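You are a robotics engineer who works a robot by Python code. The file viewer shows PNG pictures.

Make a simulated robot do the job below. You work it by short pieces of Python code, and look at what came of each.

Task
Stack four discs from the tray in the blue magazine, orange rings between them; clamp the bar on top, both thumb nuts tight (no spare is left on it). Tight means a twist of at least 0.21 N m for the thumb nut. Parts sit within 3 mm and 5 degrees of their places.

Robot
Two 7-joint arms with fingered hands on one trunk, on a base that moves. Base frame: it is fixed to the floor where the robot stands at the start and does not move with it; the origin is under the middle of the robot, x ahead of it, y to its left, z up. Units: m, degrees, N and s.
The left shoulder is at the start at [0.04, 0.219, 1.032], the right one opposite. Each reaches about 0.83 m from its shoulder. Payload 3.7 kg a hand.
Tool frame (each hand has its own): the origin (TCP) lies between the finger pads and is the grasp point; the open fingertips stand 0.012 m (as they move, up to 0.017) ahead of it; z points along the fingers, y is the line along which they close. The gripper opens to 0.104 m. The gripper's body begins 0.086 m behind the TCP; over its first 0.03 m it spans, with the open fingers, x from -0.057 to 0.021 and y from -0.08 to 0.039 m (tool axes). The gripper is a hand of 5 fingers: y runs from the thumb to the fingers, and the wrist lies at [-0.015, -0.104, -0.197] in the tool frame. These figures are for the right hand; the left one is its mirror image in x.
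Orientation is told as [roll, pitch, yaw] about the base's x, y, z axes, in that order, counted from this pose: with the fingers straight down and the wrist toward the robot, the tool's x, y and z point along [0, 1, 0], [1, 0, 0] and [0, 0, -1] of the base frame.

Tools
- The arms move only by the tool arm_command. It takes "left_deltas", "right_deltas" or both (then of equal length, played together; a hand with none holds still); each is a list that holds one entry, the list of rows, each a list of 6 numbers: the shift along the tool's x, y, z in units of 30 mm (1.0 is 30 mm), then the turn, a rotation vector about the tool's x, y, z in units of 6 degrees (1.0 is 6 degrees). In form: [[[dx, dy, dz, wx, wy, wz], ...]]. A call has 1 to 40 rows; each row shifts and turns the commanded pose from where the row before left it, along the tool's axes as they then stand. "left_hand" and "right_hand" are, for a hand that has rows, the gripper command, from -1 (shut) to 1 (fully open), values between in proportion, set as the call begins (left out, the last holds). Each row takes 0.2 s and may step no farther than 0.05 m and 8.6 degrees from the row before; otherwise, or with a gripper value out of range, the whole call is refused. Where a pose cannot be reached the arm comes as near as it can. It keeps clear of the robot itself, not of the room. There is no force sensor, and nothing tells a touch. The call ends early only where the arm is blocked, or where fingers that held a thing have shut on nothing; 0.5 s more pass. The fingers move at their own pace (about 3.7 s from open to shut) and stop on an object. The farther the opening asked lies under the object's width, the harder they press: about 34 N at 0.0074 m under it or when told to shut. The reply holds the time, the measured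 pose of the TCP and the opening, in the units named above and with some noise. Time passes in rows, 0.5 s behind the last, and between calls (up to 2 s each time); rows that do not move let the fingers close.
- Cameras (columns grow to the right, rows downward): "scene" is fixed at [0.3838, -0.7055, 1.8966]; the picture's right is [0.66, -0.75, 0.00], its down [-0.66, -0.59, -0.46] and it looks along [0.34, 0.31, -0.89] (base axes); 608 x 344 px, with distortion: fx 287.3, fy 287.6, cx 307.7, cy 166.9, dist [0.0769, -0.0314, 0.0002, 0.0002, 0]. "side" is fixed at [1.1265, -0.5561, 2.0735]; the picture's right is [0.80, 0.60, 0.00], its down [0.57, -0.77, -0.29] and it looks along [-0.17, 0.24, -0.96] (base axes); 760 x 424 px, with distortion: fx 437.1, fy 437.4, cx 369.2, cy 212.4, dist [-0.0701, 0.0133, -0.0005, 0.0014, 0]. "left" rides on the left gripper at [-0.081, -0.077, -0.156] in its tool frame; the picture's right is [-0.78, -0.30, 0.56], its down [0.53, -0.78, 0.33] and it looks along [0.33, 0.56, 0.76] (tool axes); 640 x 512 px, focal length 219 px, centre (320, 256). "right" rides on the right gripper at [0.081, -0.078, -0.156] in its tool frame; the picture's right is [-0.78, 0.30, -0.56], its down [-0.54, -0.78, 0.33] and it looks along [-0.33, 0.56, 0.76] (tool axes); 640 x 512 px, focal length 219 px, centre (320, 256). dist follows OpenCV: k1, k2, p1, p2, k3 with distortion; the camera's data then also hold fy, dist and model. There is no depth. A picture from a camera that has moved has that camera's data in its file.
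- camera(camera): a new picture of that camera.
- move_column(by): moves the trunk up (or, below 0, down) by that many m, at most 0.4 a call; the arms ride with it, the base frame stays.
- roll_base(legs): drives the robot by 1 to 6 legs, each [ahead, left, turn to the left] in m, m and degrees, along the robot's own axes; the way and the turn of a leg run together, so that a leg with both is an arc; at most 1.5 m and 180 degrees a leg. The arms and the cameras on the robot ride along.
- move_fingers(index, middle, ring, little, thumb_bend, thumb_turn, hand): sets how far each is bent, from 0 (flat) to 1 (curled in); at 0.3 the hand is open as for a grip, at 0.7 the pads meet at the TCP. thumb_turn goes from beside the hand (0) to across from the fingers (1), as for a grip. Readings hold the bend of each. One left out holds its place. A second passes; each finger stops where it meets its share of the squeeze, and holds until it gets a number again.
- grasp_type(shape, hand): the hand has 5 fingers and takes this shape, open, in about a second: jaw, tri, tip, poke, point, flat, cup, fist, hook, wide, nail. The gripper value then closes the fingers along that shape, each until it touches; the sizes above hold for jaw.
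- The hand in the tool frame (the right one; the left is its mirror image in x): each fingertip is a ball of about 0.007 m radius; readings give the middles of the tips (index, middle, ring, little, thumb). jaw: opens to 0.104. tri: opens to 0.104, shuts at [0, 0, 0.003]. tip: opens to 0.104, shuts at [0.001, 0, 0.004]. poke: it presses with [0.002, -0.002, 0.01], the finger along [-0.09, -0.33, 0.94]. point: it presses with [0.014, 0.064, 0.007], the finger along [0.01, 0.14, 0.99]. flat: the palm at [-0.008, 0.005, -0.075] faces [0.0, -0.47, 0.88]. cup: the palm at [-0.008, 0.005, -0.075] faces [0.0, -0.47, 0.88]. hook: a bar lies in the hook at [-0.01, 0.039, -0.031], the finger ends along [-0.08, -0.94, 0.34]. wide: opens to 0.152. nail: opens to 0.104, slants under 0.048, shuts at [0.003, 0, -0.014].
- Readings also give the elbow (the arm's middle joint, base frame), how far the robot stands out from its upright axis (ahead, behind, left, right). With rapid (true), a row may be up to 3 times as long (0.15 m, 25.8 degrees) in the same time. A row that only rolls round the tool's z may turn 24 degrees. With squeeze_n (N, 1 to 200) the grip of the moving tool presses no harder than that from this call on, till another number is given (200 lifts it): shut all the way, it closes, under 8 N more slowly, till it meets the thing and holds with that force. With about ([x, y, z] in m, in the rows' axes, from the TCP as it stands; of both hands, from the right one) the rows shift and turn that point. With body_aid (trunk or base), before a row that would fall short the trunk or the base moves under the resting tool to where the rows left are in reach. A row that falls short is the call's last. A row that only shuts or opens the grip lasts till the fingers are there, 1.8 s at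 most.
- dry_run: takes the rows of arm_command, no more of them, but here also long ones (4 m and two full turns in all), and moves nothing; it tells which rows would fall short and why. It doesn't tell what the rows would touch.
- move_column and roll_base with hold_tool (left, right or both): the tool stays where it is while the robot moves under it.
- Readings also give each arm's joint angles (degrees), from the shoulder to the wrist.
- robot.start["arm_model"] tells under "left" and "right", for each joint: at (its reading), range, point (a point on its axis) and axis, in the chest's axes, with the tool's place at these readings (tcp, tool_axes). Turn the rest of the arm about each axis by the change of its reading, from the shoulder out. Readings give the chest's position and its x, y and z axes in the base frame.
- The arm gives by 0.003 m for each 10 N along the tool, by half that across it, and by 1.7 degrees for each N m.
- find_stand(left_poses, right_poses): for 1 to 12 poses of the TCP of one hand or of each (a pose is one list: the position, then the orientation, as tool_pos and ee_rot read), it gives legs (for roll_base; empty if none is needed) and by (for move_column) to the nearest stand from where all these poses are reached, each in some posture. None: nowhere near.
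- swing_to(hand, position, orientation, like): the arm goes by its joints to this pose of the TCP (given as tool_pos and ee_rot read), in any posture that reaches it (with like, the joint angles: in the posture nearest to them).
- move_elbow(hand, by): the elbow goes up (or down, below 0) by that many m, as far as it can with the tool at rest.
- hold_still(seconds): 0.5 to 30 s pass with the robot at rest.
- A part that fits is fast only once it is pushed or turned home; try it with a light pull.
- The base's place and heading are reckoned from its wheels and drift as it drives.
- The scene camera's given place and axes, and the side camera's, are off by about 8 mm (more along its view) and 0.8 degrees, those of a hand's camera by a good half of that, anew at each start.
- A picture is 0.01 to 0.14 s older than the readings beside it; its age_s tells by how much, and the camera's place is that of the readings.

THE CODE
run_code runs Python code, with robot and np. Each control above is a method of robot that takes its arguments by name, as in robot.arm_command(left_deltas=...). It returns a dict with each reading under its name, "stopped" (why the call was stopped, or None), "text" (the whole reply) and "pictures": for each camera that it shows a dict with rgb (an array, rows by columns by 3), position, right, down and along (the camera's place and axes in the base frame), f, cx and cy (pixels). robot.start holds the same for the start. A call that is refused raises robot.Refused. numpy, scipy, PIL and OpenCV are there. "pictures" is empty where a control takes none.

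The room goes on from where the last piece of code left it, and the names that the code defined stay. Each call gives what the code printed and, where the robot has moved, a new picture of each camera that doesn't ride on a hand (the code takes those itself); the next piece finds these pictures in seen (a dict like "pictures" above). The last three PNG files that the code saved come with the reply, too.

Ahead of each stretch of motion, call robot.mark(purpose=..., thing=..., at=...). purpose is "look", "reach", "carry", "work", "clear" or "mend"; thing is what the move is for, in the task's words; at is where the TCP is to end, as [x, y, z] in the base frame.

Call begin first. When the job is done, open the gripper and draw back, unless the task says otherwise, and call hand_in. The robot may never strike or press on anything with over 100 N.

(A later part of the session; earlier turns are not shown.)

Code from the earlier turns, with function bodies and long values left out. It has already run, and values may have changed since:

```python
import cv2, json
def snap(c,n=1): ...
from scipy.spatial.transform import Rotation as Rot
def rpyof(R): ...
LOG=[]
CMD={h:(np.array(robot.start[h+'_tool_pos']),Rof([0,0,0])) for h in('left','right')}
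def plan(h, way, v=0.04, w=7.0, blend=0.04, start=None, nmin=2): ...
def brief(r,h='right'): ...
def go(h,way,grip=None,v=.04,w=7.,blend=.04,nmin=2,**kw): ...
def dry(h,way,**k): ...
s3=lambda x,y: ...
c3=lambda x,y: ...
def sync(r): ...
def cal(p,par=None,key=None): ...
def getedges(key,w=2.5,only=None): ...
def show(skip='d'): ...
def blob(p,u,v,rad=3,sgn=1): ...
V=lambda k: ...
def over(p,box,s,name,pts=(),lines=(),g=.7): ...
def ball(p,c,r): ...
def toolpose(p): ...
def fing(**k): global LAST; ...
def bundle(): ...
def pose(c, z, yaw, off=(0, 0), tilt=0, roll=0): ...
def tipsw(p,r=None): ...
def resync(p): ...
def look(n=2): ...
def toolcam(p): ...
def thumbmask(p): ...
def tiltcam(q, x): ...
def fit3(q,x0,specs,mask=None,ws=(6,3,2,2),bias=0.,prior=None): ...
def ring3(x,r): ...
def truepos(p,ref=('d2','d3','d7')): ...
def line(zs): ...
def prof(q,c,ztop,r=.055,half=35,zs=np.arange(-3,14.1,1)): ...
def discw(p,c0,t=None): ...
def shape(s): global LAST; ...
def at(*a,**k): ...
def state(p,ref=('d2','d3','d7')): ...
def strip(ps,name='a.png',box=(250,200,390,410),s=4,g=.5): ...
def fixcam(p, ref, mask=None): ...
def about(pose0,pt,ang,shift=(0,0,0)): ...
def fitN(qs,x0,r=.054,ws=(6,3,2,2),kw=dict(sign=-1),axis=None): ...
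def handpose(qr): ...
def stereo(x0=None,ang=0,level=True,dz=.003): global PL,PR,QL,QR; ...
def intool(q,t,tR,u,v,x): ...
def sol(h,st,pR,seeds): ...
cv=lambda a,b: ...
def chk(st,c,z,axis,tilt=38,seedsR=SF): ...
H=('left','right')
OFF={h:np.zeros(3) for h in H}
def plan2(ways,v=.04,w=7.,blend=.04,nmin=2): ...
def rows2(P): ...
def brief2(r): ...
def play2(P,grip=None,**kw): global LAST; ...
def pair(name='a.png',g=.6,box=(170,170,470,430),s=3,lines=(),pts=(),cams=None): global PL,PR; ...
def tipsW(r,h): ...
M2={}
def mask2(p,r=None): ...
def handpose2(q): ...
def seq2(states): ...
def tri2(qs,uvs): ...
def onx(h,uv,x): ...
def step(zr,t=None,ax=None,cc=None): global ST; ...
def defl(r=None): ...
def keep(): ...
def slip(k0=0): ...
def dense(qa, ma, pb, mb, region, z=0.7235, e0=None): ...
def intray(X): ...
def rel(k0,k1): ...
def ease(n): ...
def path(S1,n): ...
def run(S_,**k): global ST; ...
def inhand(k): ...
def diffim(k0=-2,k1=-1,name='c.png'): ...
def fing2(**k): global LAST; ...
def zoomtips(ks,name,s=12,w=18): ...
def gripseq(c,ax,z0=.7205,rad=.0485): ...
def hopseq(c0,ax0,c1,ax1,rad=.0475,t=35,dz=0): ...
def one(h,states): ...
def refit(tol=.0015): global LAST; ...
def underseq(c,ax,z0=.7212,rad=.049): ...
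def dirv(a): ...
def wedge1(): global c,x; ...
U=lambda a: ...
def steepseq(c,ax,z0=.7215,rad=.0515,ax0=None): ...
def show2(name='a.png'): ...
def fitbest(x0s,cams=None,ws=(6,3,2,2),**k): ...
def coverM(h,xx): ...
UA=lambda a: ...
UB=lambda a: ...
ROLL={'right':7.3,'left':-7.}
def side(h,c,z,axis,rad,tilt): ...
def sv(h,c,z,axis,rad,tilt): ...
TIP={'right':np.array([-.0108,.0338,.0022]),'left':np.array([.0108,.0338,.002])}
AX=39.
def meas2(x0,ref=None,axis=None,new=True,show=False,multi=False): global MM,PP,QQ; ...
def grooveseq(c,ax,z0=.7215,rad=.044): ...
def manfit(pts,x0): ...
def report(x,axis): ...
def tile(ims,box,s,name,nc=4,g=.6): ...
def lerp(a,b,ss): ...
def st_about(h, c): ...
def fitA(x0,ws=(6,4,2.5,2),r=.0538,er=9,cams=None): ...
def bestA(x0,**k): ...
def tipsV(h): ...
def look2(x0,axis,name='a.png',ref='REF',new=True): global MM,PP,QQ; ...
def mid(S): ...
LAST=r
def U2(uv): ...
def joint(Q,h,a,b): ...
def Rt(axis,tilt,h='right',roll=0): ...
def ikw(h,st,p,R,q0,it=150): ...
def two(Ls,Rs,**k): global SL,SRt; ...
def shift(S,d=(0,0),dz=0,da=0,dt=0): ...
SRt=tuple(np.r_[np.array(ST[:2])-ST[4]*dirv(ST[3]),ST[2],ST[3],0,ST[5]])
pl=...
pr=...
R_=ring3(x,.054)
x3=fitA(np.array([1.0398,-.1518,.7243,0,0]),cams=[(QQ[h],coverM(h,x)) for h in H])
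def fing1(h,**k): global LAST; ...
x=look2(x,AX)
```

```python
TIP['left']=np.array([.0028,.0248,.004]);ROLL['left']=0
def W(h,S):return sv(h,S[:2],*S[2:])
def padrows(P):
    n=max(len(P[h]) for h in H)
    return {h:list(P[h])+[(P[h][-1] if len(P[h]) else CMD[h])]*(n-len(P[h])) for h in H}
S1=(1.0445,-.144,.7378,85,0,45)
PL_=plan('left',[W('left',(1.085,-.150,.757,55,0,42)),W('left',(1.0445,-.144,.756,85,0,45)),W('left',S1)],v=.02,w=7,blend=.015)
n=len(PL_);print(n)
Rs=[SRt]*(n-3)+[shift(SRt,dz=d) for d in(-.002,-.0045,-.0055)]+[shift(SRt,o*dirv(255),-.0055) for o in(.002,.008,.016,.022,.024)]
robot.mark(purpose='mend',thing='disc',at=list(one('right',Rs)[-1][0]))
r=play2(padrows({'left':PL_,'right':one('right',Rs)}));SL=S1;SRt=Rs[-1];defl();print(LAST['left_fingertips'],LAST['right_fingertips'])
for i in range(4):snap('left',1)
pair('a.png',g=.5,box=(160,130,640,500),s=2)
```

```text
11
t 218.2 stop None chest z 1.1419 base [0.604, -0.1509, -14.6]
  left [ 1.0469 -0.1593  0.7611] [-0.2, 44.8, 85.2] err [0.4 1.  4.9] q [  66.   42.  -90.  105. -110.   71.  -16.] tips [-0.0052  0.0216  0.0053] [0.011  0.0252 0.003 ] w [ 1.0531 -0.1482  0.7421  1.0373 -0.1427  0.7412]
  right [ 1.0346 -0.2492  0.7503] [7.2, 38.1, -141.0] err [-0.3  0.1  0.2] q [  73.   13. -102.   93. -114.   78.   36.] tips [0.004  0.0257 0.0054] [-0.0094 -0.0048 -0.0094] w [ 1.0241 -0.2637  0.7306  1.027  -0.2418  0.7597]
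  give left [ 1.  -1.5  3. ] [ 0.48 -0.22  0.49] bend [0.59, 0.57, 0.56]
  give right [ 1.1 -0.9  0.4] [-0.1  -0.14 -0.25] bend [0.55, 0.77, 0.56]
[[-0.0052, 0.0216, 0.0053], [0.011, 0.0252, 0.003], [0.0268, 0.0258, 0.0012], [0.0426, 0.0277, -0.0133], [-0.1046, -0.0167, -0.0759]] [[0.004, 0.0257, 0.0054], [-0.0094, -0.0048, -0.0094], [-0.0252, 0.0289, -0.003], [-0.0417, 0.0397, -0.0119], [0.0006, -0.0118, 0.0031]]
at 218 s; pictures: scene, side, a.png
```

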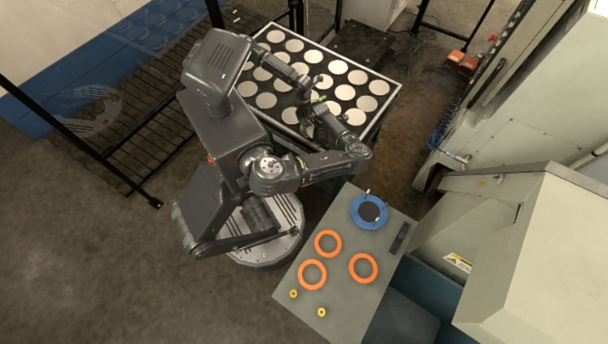

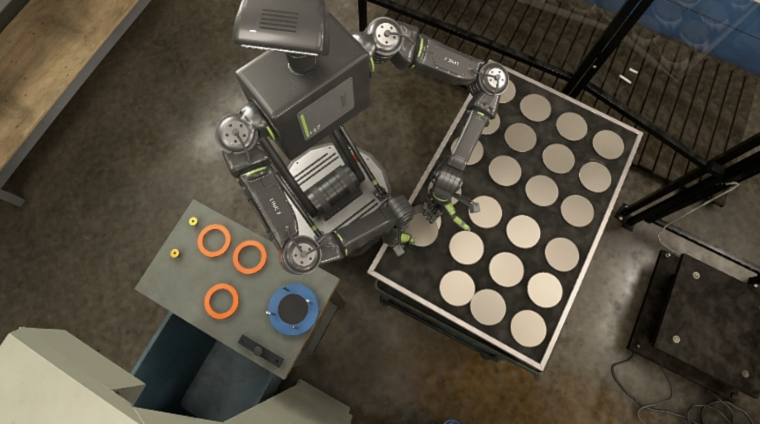

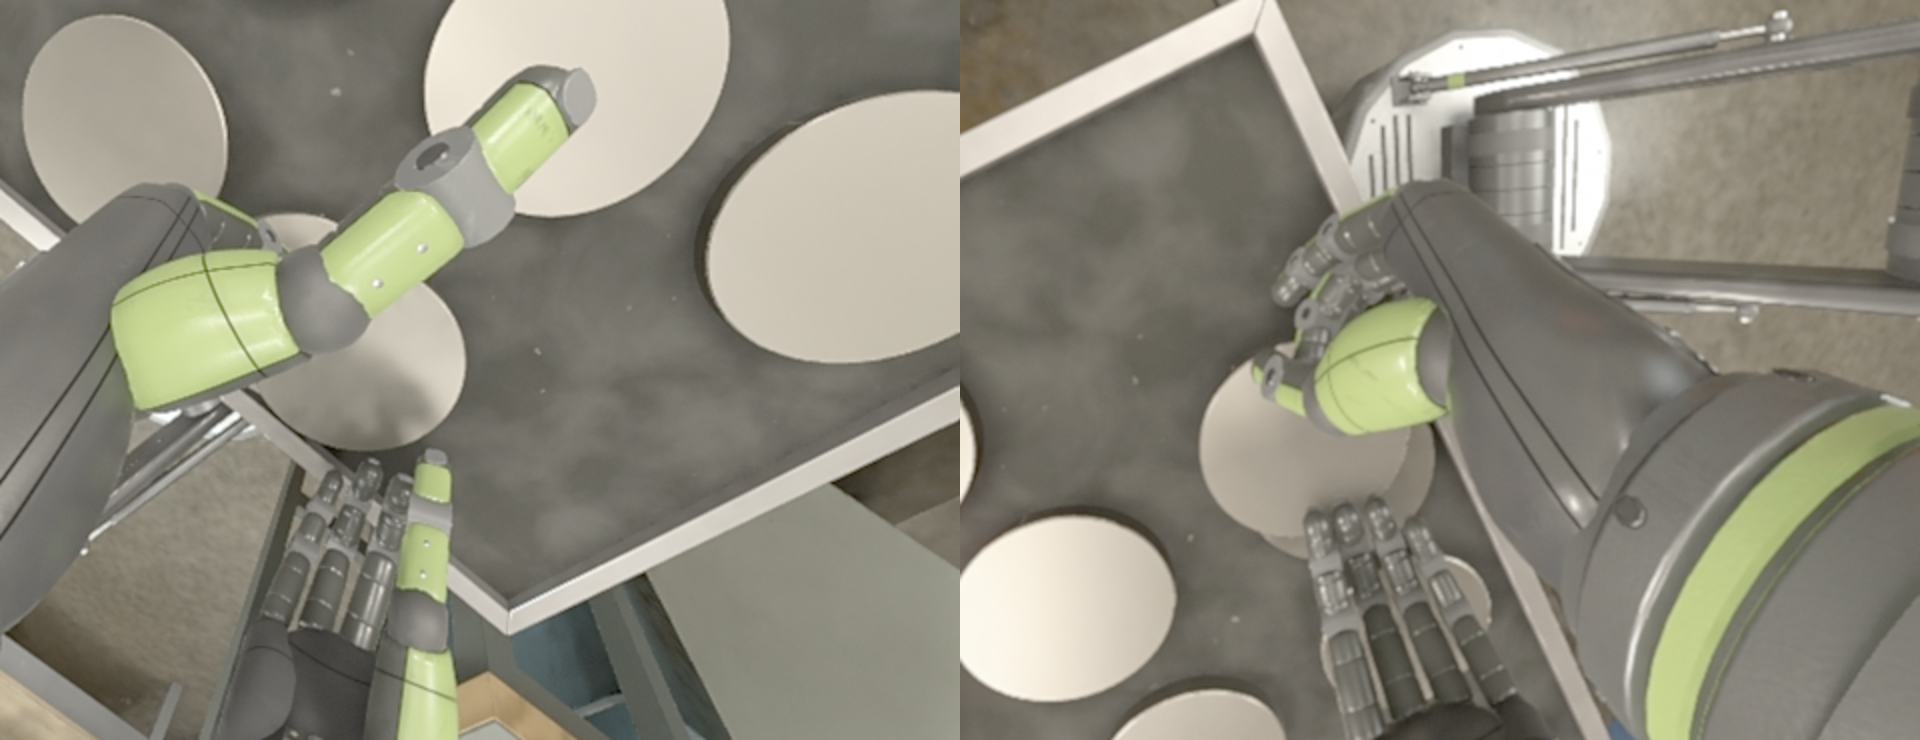

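```python
M2old={h:M2[h].copy() for h in H}
m=M2['left'].copy();m[215:365,228:345]=0
poly=np.array([(110,300),(120,185),(190,180),(265,215),(290,245),(320,238),(385,178),(410,133),(470,118),(520,66),(585,60),(602,100),(577,140),(520,195),(517,227),(470,257),(372,327),(345,357),(300,360),(250,387),(135,414),(128,470)])/2+[160,130]
cv2.fillPoly(m,[poly.round().astype(np.int32)],1);m2=np.zeros_like(m);cv2.fillPoly(m2,[poly.round().astype(np.int32)],1)
M2['left']=np.maximum(m,cv2.dilate(m2,np.ones((11,11),np.uint8)))
x=look2(np.array([1.041,-.185,.734,0,0]),100)
x3=fitA(np.array([1.03,-.1514,.7243,0,0]),cams=[(QQ[h],coverM(h,x)) for h in H]);print(x3)
```

```text
disc (array([ 1.0411, -0.1852,  0.7347,  1.0553,  0.9708]), 155, 171)
tilt along/lat [-1.2  0.8]
  left tip z [0.7433 0.7424 0.7433 0.7522 0.828 ] r [ 39.9  43.4  50.   68.2 128.2] lat [ -19.    -4.4   10.4   22.9 -121.6] z rel top [ 8.1  6.8  7.4 15.8 94.1]
  right tip z [0.7303 0.7593 0.7319 0.7306 0.7549] r [79.3 56.9 69.7 79.5 56.6] lat [29.5 23.2 48.7 68.2  6.8] z rel top [-3.2 25.4 -2.4 -4.2 21.3]
(array([ 1.0325, -0.1528,  0.7299, -6.9449,  3.6432]), 38, 45)
at 218 s; pictures: a.png
```

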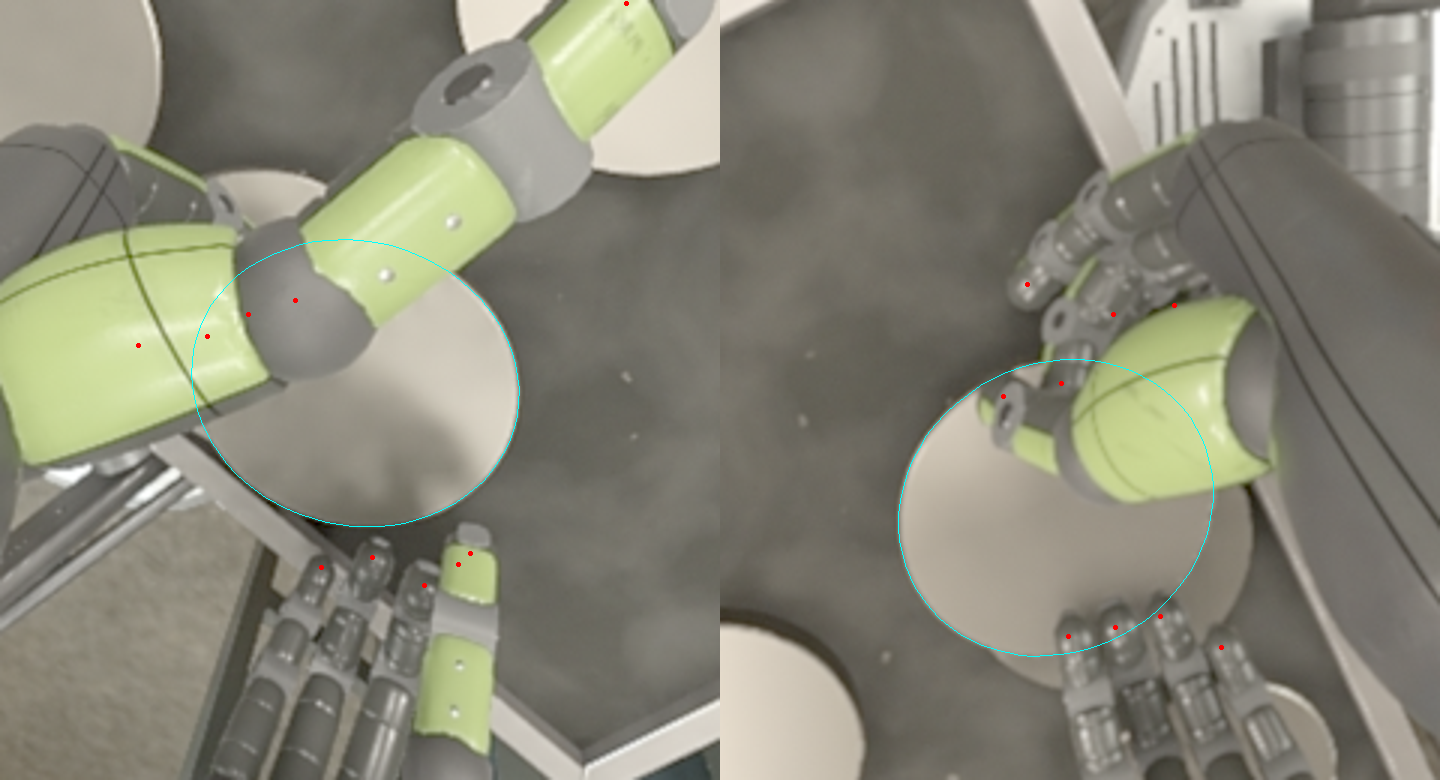

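```python
TIP['right']=np.array([-.0025,.024,.004]);ROLL['right']=0
c=np.array([1.0411,-.1852]);AX=100;u=dirv(AX)
SL1=(*(c+.065*u),.7345,AX,0,42);SR1=(*(c-.070*u),.727,AX,0,38)
P=plan2({'left':[W('left',(1.042,-.138,.750,88,0,45)),W('left',(*(c+.068*u),.749,AX,0,43)),W('left',SL1)],'right':[W('right',(1.04,-.268,.735,75,0,38)),W('right',SR1)]},v=.015,w=7,blend=.012)
robot.mark(purpose='reach',thing='disc',at=list(P['right'][-1][0]))
r=play2(P,grip={'right':-.346});SL=SL1;SRt=SR1;ST=(*c,.727,AX,0,38);defl();print(LAST['left_fingertips'],LAST['right_fingertips'],LAST['right_shape'],LAST['right_gripper_width'])
for i in range(3):snap('left',1)
x=look2(x,AX)
```

```text
t 221.3 stop None chest z 1.1425 base [0.6041, -0.1509, -14.6]
  left [ 1.0348 -0.1339  0.7542] [0.0, 41.7, 100.2] err [-1.   3.7  2.1] q [  64.   44.  -91.  111. -115.   74.    4.] tips [-0.0062  0.0258  0.004 ] [0.0128 0.0291 0.0019] w [ 1.038  -0.1165  0.7341  1.0186 -0.116   0.7334]
  right [ 1.0535 -0.2364  0.7449] [-0.3, 38.0, -80.2] err [ 0.1  1.4 -0. ] q [  76.   12. -103.   78. -100.   71.  -45.] tips [0.0054 0.0239 0.0043] [-0.0115  0.0241  0.0046] w [ 1.0616 -0.2514  0.7268  1.0449 -0.2543  0.7265]
  give left [-0.1 -1.  -0.8] [ 0.11 -0.57  0.18] bend [0.56, 0.54, 0.56]
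  give right [-0.6 -1.  -0.4] [ 0.12 -0.1  -0.29] bend [0.57, 0.57, 0.57]
[[-0.0062, 0.0258, 0.004], [0.0128, 0.0291, 0.0019], [0.0268, 0.0258, 0.0012], [0.0426, 0.0277, -0.0133], [-0.1046, -0.0167, -0.0759]] [[0.0054, 0.0239, 0.0043], [-0.0115, 0.0241, 0.0046], [-0.0275, 0.0251, 0.0006], [-0.0418, 0.0271, -0.0124], [0.0001, -0.0249, 0.0027]] jaw 0.0333
disc (array([ 1.0416, -0.1848,  0.7349,  0.9293,  1.59  ]), 190, 220)
tilt along/lat [-1.2  1.4]
  left tip z [0.7344 0.7338 0.7366 0.7461 0.8222] r [ 68.2  71.8  73.   89.5 139.9] lat [ -10.1    8.9   23.    39.  -106.4] z rel top [-1.6 -2.7 -0.3  8.6 88.1]
  right tip z [0.7288 0.7285 0.7312 0.7404 0.76  ] r [70.8 70.8 77.4 91.6 32.2] lat [-8.5  8.4 24.4 38.9 -2.6] z rel top [-4.4 -5.1 -2.7  6.3 25.9]
at 221 s; pictures: scene, side, a.png
```

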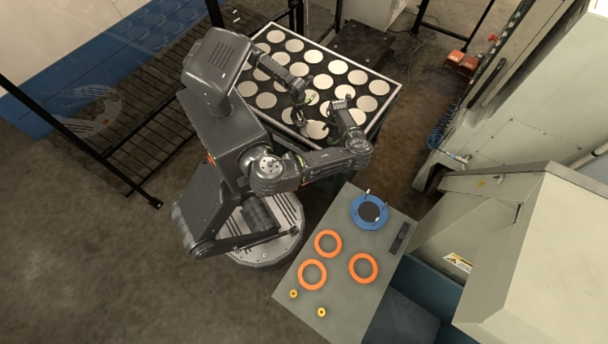

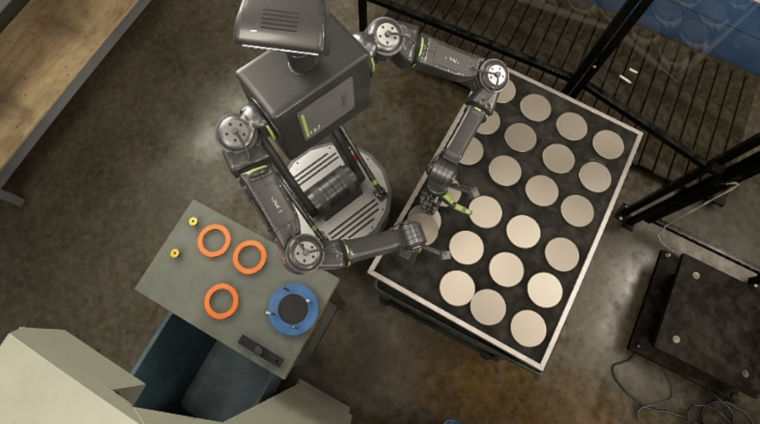

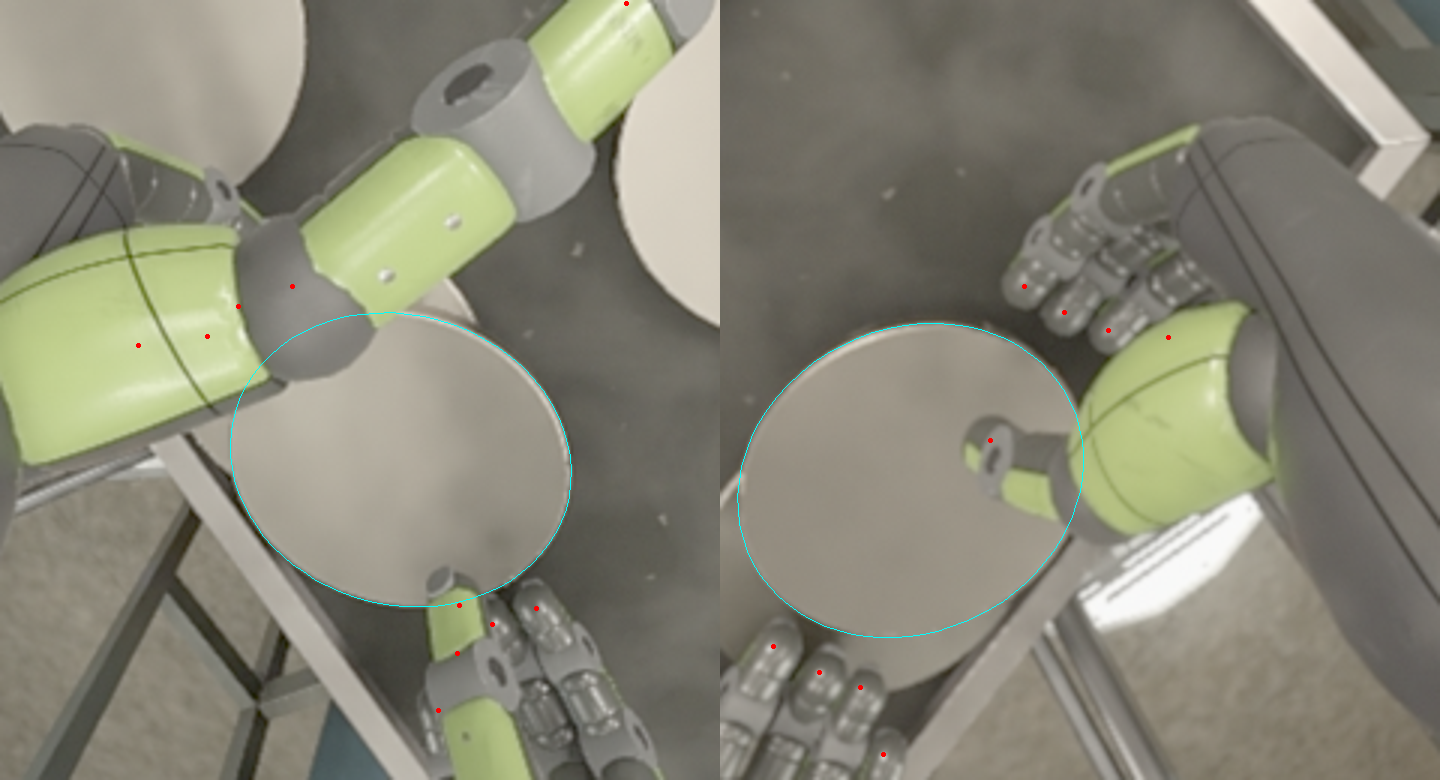

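```python
c=np.array([1.0413,-.185]);lat=dirv(AX+90)
def foot(th):
    t=np.radians(th);return (.0064+.007*np.sin(t))/np.cos(t) if th<24 else .0064+.0097*np.sin(t)
def under(F,zb,axis,l,th,tau,off,b=.0065):
    t=np.radians(th);p=F-dirv(axis)*(l*np.cos(t)+b*np.sin(t))-dirv(axis+90)*off
    return (*p,zb+l*np.sin(t)-b*np.cos(t),axis,0,tau)
F=c+.051*u;zb=.7245
Rs=[(*(c-r_*u-.003*lat),z,AX,0,t) for r_,z,t in[(.067,.7245,37),(.0635,.722,36),(.059,.7212,36),(.0545,.7212,36),(.050,.7213,36.5),(.047,.722,37.5)]]
up=[(.097,4.5,39),(.097,8,41.5),(.0965,12.5,45),(.0955,17,48.5),(.094,20.5,51),(.093,22,52)]
Rs+=[under(F,zb,AX,l,th,t,.003) for l,th,t in up]
Ls=[(*(c+r_*u),z,AX,0,42) for r_,z in[(.062,.7338),(.058,.733),(.056,.7326),(.054,.7326),(.052,.7326),(.052,.7326)]]+[(*(c+(.053+foot(th)-.0064)*u),.7326,AX,0,42) for l,th,t in up]
robot.mark(purpose='work',thing='disc',at=list(one('right',Rs)[-1][0]))
r=two(Ls,Rs);defl();print(LAST['left_fingertips'],LAST['right_fingertips'])
def discx(F,zb,axis,th):
    t=np.radians(th);p=F-dirv(axis)*(.054*np.cos(t)-.0097*np.sin(t));return np.r_[p,zb+.054*np.sin(t)+.0097*np.cos(t),dirv(axis+90)*th]
for i in range(3):snap('left',1)
x=look2(discx(F,zb,AX,22),AX);print(discx(F,zb,AX,22))
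```

```text
t 224.2 stop None chest z 1.1416 base [0.604, -0.1509, -14.6]
  left [ 1.0357 -0.1437  0.7541] [0.3, 41.6, 100.2] err [-1.8  2.3  3.9] q [  64.   43.  -91.  109. -115.   74.    4.] tips [-0.0044  0.0305  0.0029] [0.0128 0.0282 0.0019] w [ 1.0363 -0.1224  0.7317  1.0196 -0.1264  0.734 ]
  right [ 1.0511 -0.2102  0.7749] [0.1, 52.0, -80.0] err [-0.6 -0.2  0.2] q [ 73.  16. -96.  79. -92.  67. -52.] tips [0.0054 0.0234 0.0044] [-0.011   0.0223  0.0046] w [ 1.0583 -0.22    0.7538  1.042  -0.222   0.7545]
  give left [ 0.6 -0.6  0.2] [ 0.21 -0.8   0.08] bend [0.52, 0.54, 0.56]
  give right [-0.3 -0.3 -0.8] [-0.17  0.02 -0.3 ] bend [0.58, 0.58, 0.57]
[[-0.0044, 0.0305, 0.0029], [0.0128, 0.0282, 0.0019], [0.0268, 0.0258, 0.0012], [0.0426, 0.0277, -0.0133], [-0.1046, -0.0167, -0.0759]] [[0.0054, 0.0234, 0.0044], [-0.011, 0.0223, 0.0046], [-0.0275, 0.0251, 0.0006], [-0.0418, 0.0271, -0.0124], [0.0001, -0.0249, 0.0027]]
disc (array([  1.0386,  -0.1825,   0.7551, -22.4944,  -3.2384]), 137, 157)
tilt along/lat [22.7  0.7]
  left tip z [0.7318 0.7341 0.7363 0.7459 0.8217] r [ 65.2  62.8  63.8  76.1 119. ] lat [ -10.9    6.3   20.4   36.2 -110.3] z rel top [ 1.8  3.4  4.7 17.7 92.4]
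  right tip z [0.7536 0.7543 0.7545 0.7609 0.7927] r [39.1 36.2 45.  63.3 26.7] lat [-13.6   2.8  19.3  33.7  -7.7] z rel top [-16.7 -16.  -17.8 -16.6  30.2]
[  1.0405  -0.1805   0.7537 -21.6658  -3.8203]
at 224 s; pictures: scene, side, a.png
```

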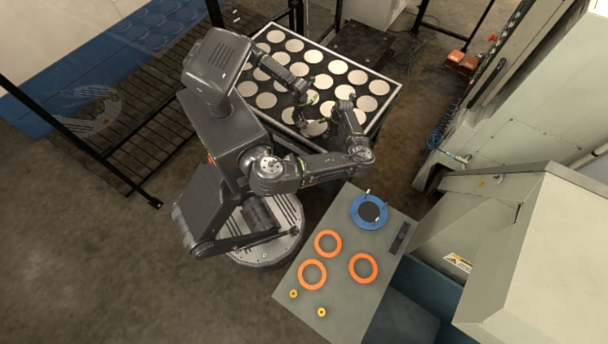

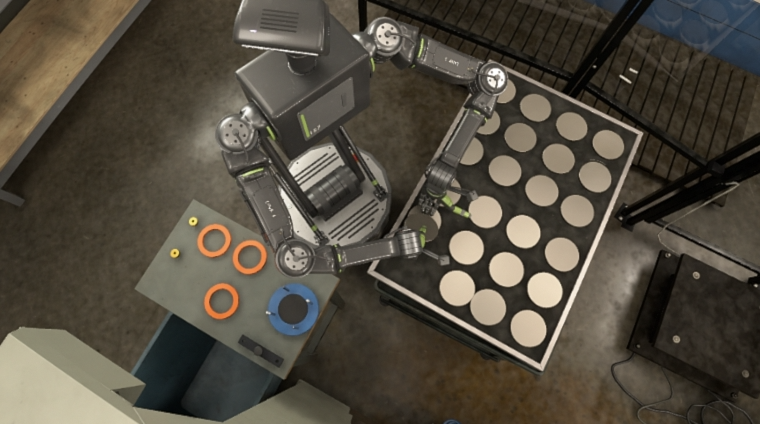

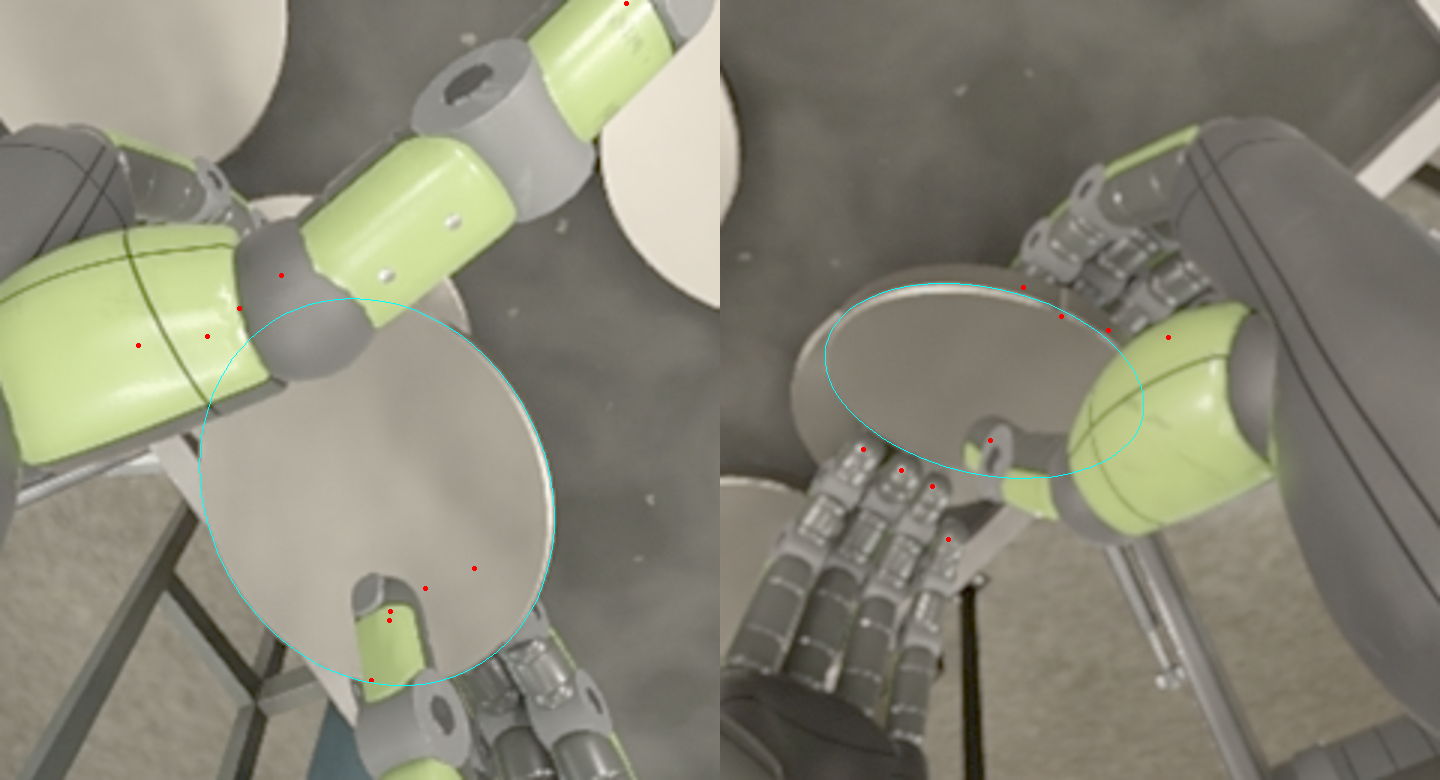

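```python
def Wt(p,axis,tau,roll=0):
    e=rpyof(Rt(axis,tau,'right',roll));e[2]+=360*np.round((axis-180-e[2])/360);return np.r_[np.array(p)+OFF['right'],e]
def pinchpt(F,zb,axis,th=40,l=.062,off=.009):
    t=np.radians(th);return np.r_[F-dirv(axis)*(l*np.cos(t)-.00485*np.sin(t))-dirv(axis+90)*off,zb+l*np.sin(t)+.00485*np.cos(t)]
F=np.array([1.0306,-.1371]);pp=pinchpt(F,zb,AX);print(pp)
robot.mark(purpose='reach',thing='disc',at=list(pp))
r=go('right',[Wt(pp,AX,55)],grip=-.615,v=.009,w=3,nmin=5);print(r['right_fingertips'])
r=go('right',[Wt(pp,AX,50)],grip=-1,nmin=4);print(r['right_fingertips'],r['right_gripper_width'])
for i in range(3):snap('left',1)
x=look2(discx(F,zb,AX,40),AX);print(discx(F,zb,AX,40))
```

```text
[ 1.0472 -0.1792  0.7681]
t 226.1 stop None pos [1.0476, -0.1807, 0.767] rot [0.1, 54.6, -79.8] err mm [-0.1 -1.2 -1.1] w 0.0219 q [71.1, 12.8, -95.5, 77.4, -92.3, 65.3, -51.7] chest z 1.1429
[[0.0058, 0.0199, 0.0033], [-0.0114, 0.0189, 0.0041], [-0.0288, 0.0187, -0.0001], [-0.0421, 0.0191, -0.0123], [0.0009, -0.009, 0.0009]]
t 227.7 stop None pos [1.0469, -0.1798, 0.7676] rot [0.2, 50.0, -79.6] err mm [-0.8 -0.3 -0.5] w 0.0115 q [73.0, 11.0, -97.4, 78.3, -94.9, 67.3, -47.6] chest z 1.1429
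[[0.0058, 0.0229, 0.0053], [-0.0118, 0.0219, 0.0045], [-0.0277, 0.0214, 0.0018], [-0.0432, 0.022, -0.0122], [-0.0008, -0.0052, 0.0027]] 0.0115
disc (array([  1.036 ,  -0.1775,   0.7593, -28.0878,  -1.2405]), 102, 121)
tilt along/lat [27.9  3.7]
  left tip z [0.7325 0.7341 0.7352 0.745  0.8204] r [ 59.7  60.9  63.1  74.3 114.2] lat [ -17.5    4.1   17.5   34.  -108.6] z rel top [ 1.   3.3  3.6 16.4 95.7]
  right tip z [0.7469 0.7481 0.7502 0.7587 0.77  ] r [19.4  8.3 19.2 39.9 10.3] lat [-17.7  -0.   15.9  31.7  -9.3] z rel top [-17.1 -17.1 -17.  -15.7  10.5]
[  1.0367  -0.1717   0.7666 -39.3923  -6.9459]
at 228 s; pictures: scene, side, a.png
```

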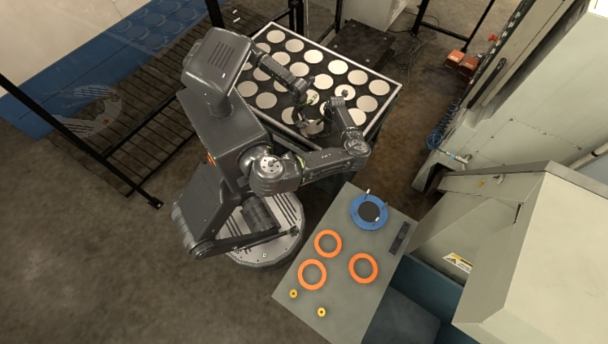

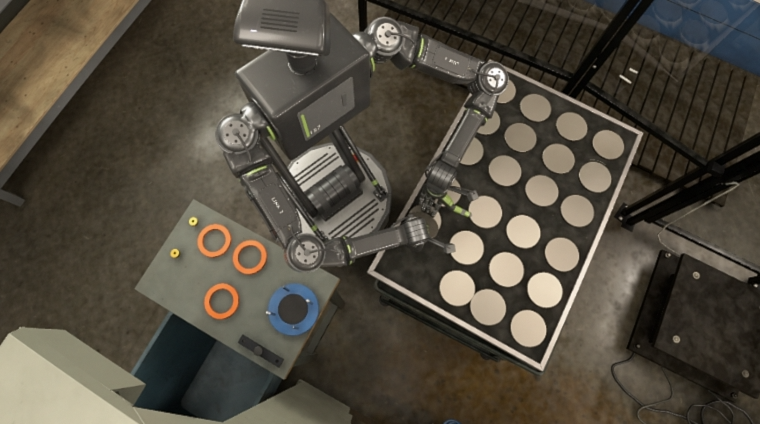

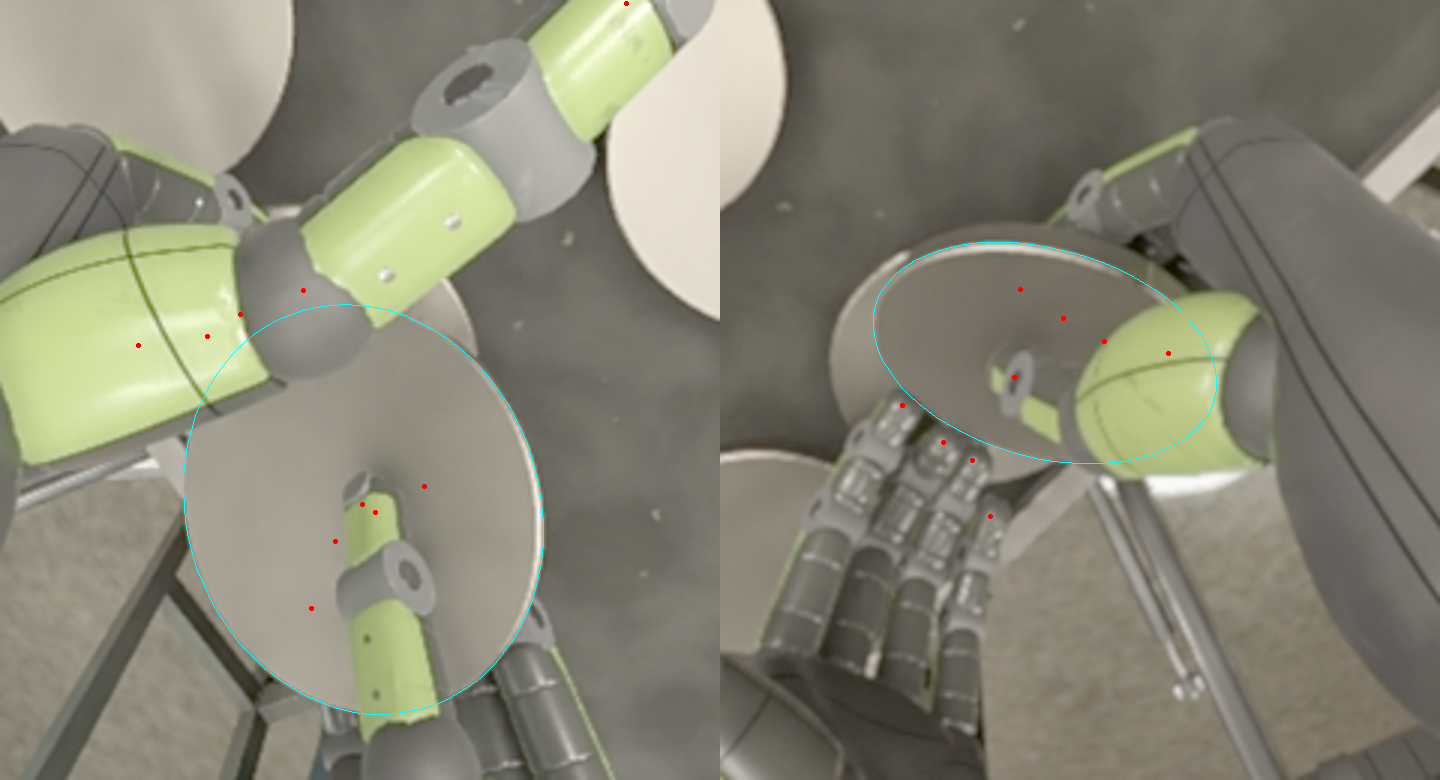

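```python
def aboutpt(pt,axis,tau,d=(0,0,0),roll=0):
    p,R=CMD['right'];w=p+R@np.array(pt)+np.array(d);return Wt(w-Rt(axis,tau,'right',roll)@np.array(pt)-OFF['right'],axis,tau,roll)
PIN=np.array([0,.011,.004])
r=go('right',[aboutpt(PIN,AX,60)],nmin=6);print(r['right_fingertips'],r['right_gripper_width'])
for i in range(3):snap('left',1)
x=look2(x,AX)
```

```text
t 229.5 stop None pos [1.0482, -0.1829, 0.7669] rot [-0.6, 59.6, -80.3] err mm [ 0.2 -1.4 -1.7] w 0.0117 q [68.9, 14.7, -93.1, 76.2, -88.8, 63.8, -57.0] chest z 1.1429
[[0.0072, 0.0199, 0.004], [-0.0105, 0.0192, 0.0026], [-0.0283, 0.0181, -0.0008], [-0.0418, 0.0168, -0.0117], [0.002, 0.0008, 0.0008]] 0.0117
disc (array([  1.0371,  -0.1784,   0.76  , -27.9853,   2.9878]), 107, 124)
tilt along/lat [27.   7.8]
  left tip z [0.7347 0.7344 0.735  0.7447 0.8205] r [ 59.5  61.7  64.5  76.3 107.6] lat [ -17.2    1.7   17.3   34.6 -101.3] z rel top [  3.1   2.4   0.9  12.4 102.2]
  right tip z [0.7482 0.7496 0.7523 0.759  0.7664] r [20.   7.8 19.8 37.2 14.1] lat [-18.8  -1.1  16.8  30.7 -11.1] z rel top [-14.1 -15.6 -16.6 -16.5   4.4]
at 230 s; pictures: scene, side, a.png
```

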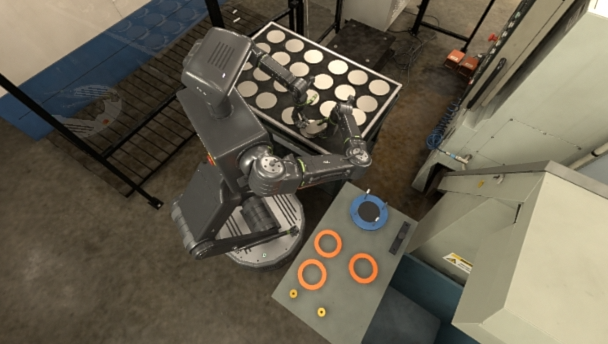

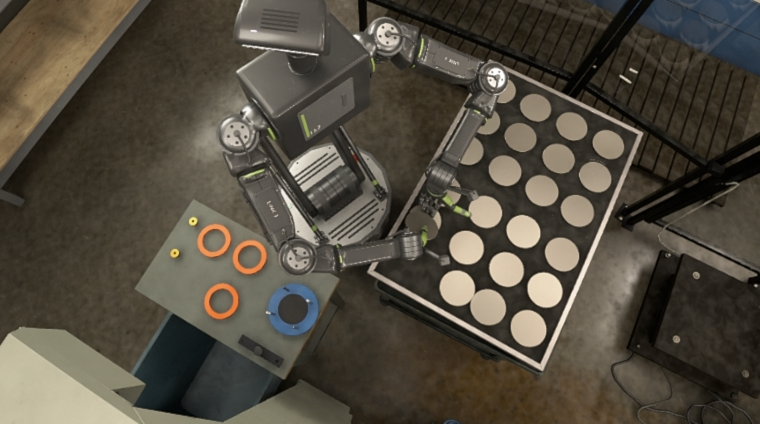

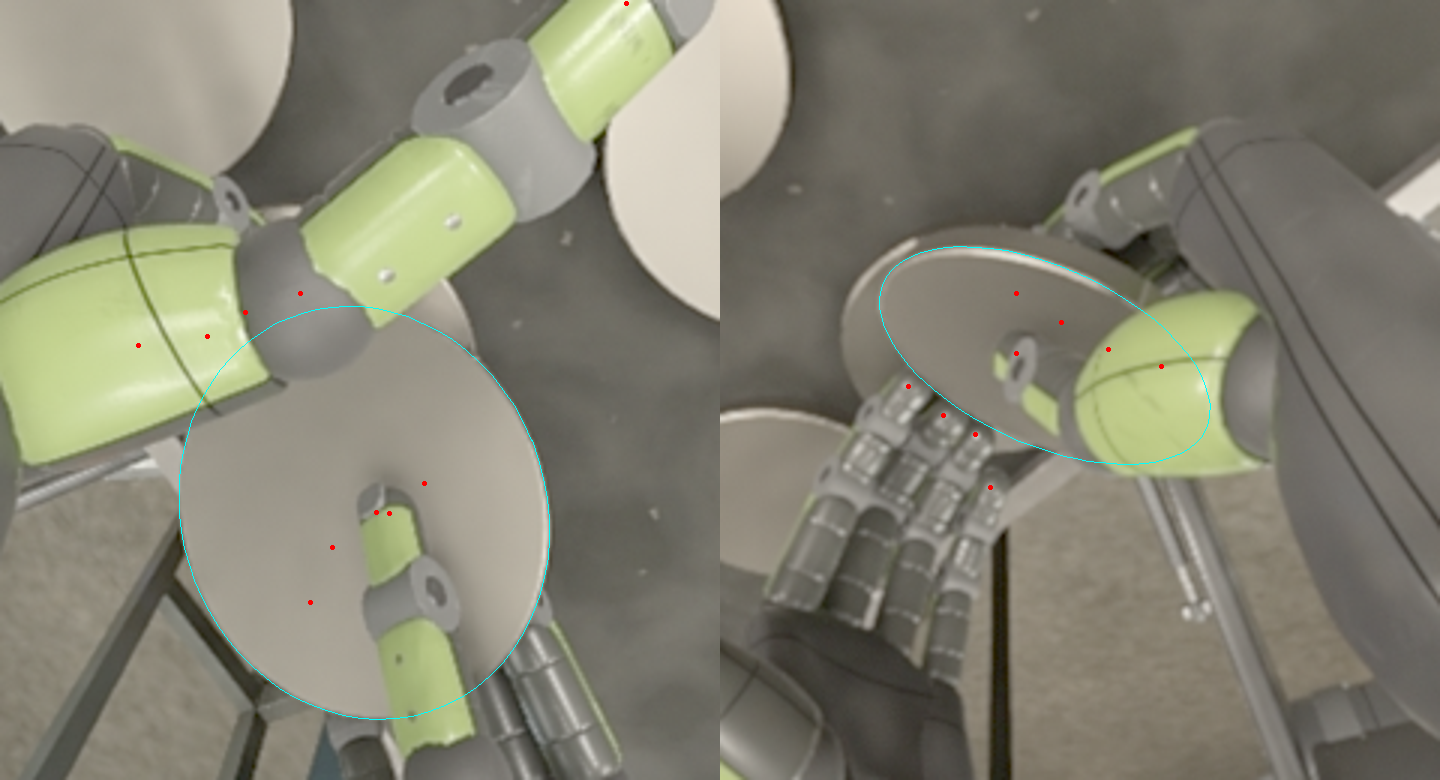

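```python
def nrm(x):return Rot.from_rotvec([x[3],x[4],0],degrees=True).as_matrix()[:,2]
def totool(x,tR=None):
    t,R=tR or handpose2(QQ['right']);return (x[:3]-t)@R,nrm(x)@R
def fromtool(D,pR=None):
    p,R=pR or (CMD['right'][0]-OFF['right'],CMD['right'][1]);n=R@D[1];a=np.cross([0,0,1],n);s=np.linalg.norm(a)
    return np.r_[p+R@D[0],(a/max(s,1e-9)*np.degrees(np.arctan2(s,n[2])))[:2]]
def prD(D):print('in hand: top centre',np.round(D[0]*1e3,1),'normal angles x/z',np.round(np.degrees(np.arcsin(D[1][[0,2]])),1))
D=totool(x);prD(D)
w=aboutpt(PIN,AX,62,np.r_[-.012*u,.03]);robot.mark(purpose='carry',thing='disc',at=list(w[:3]))
r=go('right',[w],v=.012,nmin=4);print(r['right_fingertips'],r['right_gripper_width'])
for i in range(3):snap('left',1)
x=look2(fromtool(D),AX);D=totool(x);prD(D)
```

```text
in hand: top centre [-9.8  3.2  9.4] normal angles x/z [ 7.5 -3.2]
t 231.1 stop None pos [1.0505, -0.1929, 0.7992] rot [0.0, 61.8, -79.8] err mm [0.3 0.8 0.5] w 0.0118 q [70.7, 17.7, -90.7, 79.1, -85.9, 65.6, -57.9] chest z 1.1424
[[0.0072, 0.0199, 0.004], [-0.0105, 0.0192, 0.0026], [-0.0283, 0.0181, -0.0008], [-0.0426, 0.0172, -0.0132], [0.002, 0.0008, 0.0008]] 0.0118
disc (array([  1.04  ,  -0.1879,   0.7923, -24.3516,   2.8041]), 126, 136)
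tilt along/lat [23.5  7. ]
  left tip z [0.7371 0.7345 0.7356 0.7452 0.8212] r [ 76.   81.8  82.5  93.4 122.2] lat [ -20.6   -0.3   14.5   31.5 -105.6] z rel top [-26.  -27.7 -28.7 -17.4  72.3]
  right tip z [0.7802 0.7814 0.7839 0.7906 0.7985] r [19.8  8.3 20.5 39.4 13.9] lat [-18.4  -0.7  17.2  31.9 -10.8] z rel top [-14.1 -15.5 -16.3 -16.1   4.4]
in hand: top centre [-9.5  3.1  9.6] normal angles x/z [ 7.  -4.5]
at 231 s; pictures: scene, side, a.png
```

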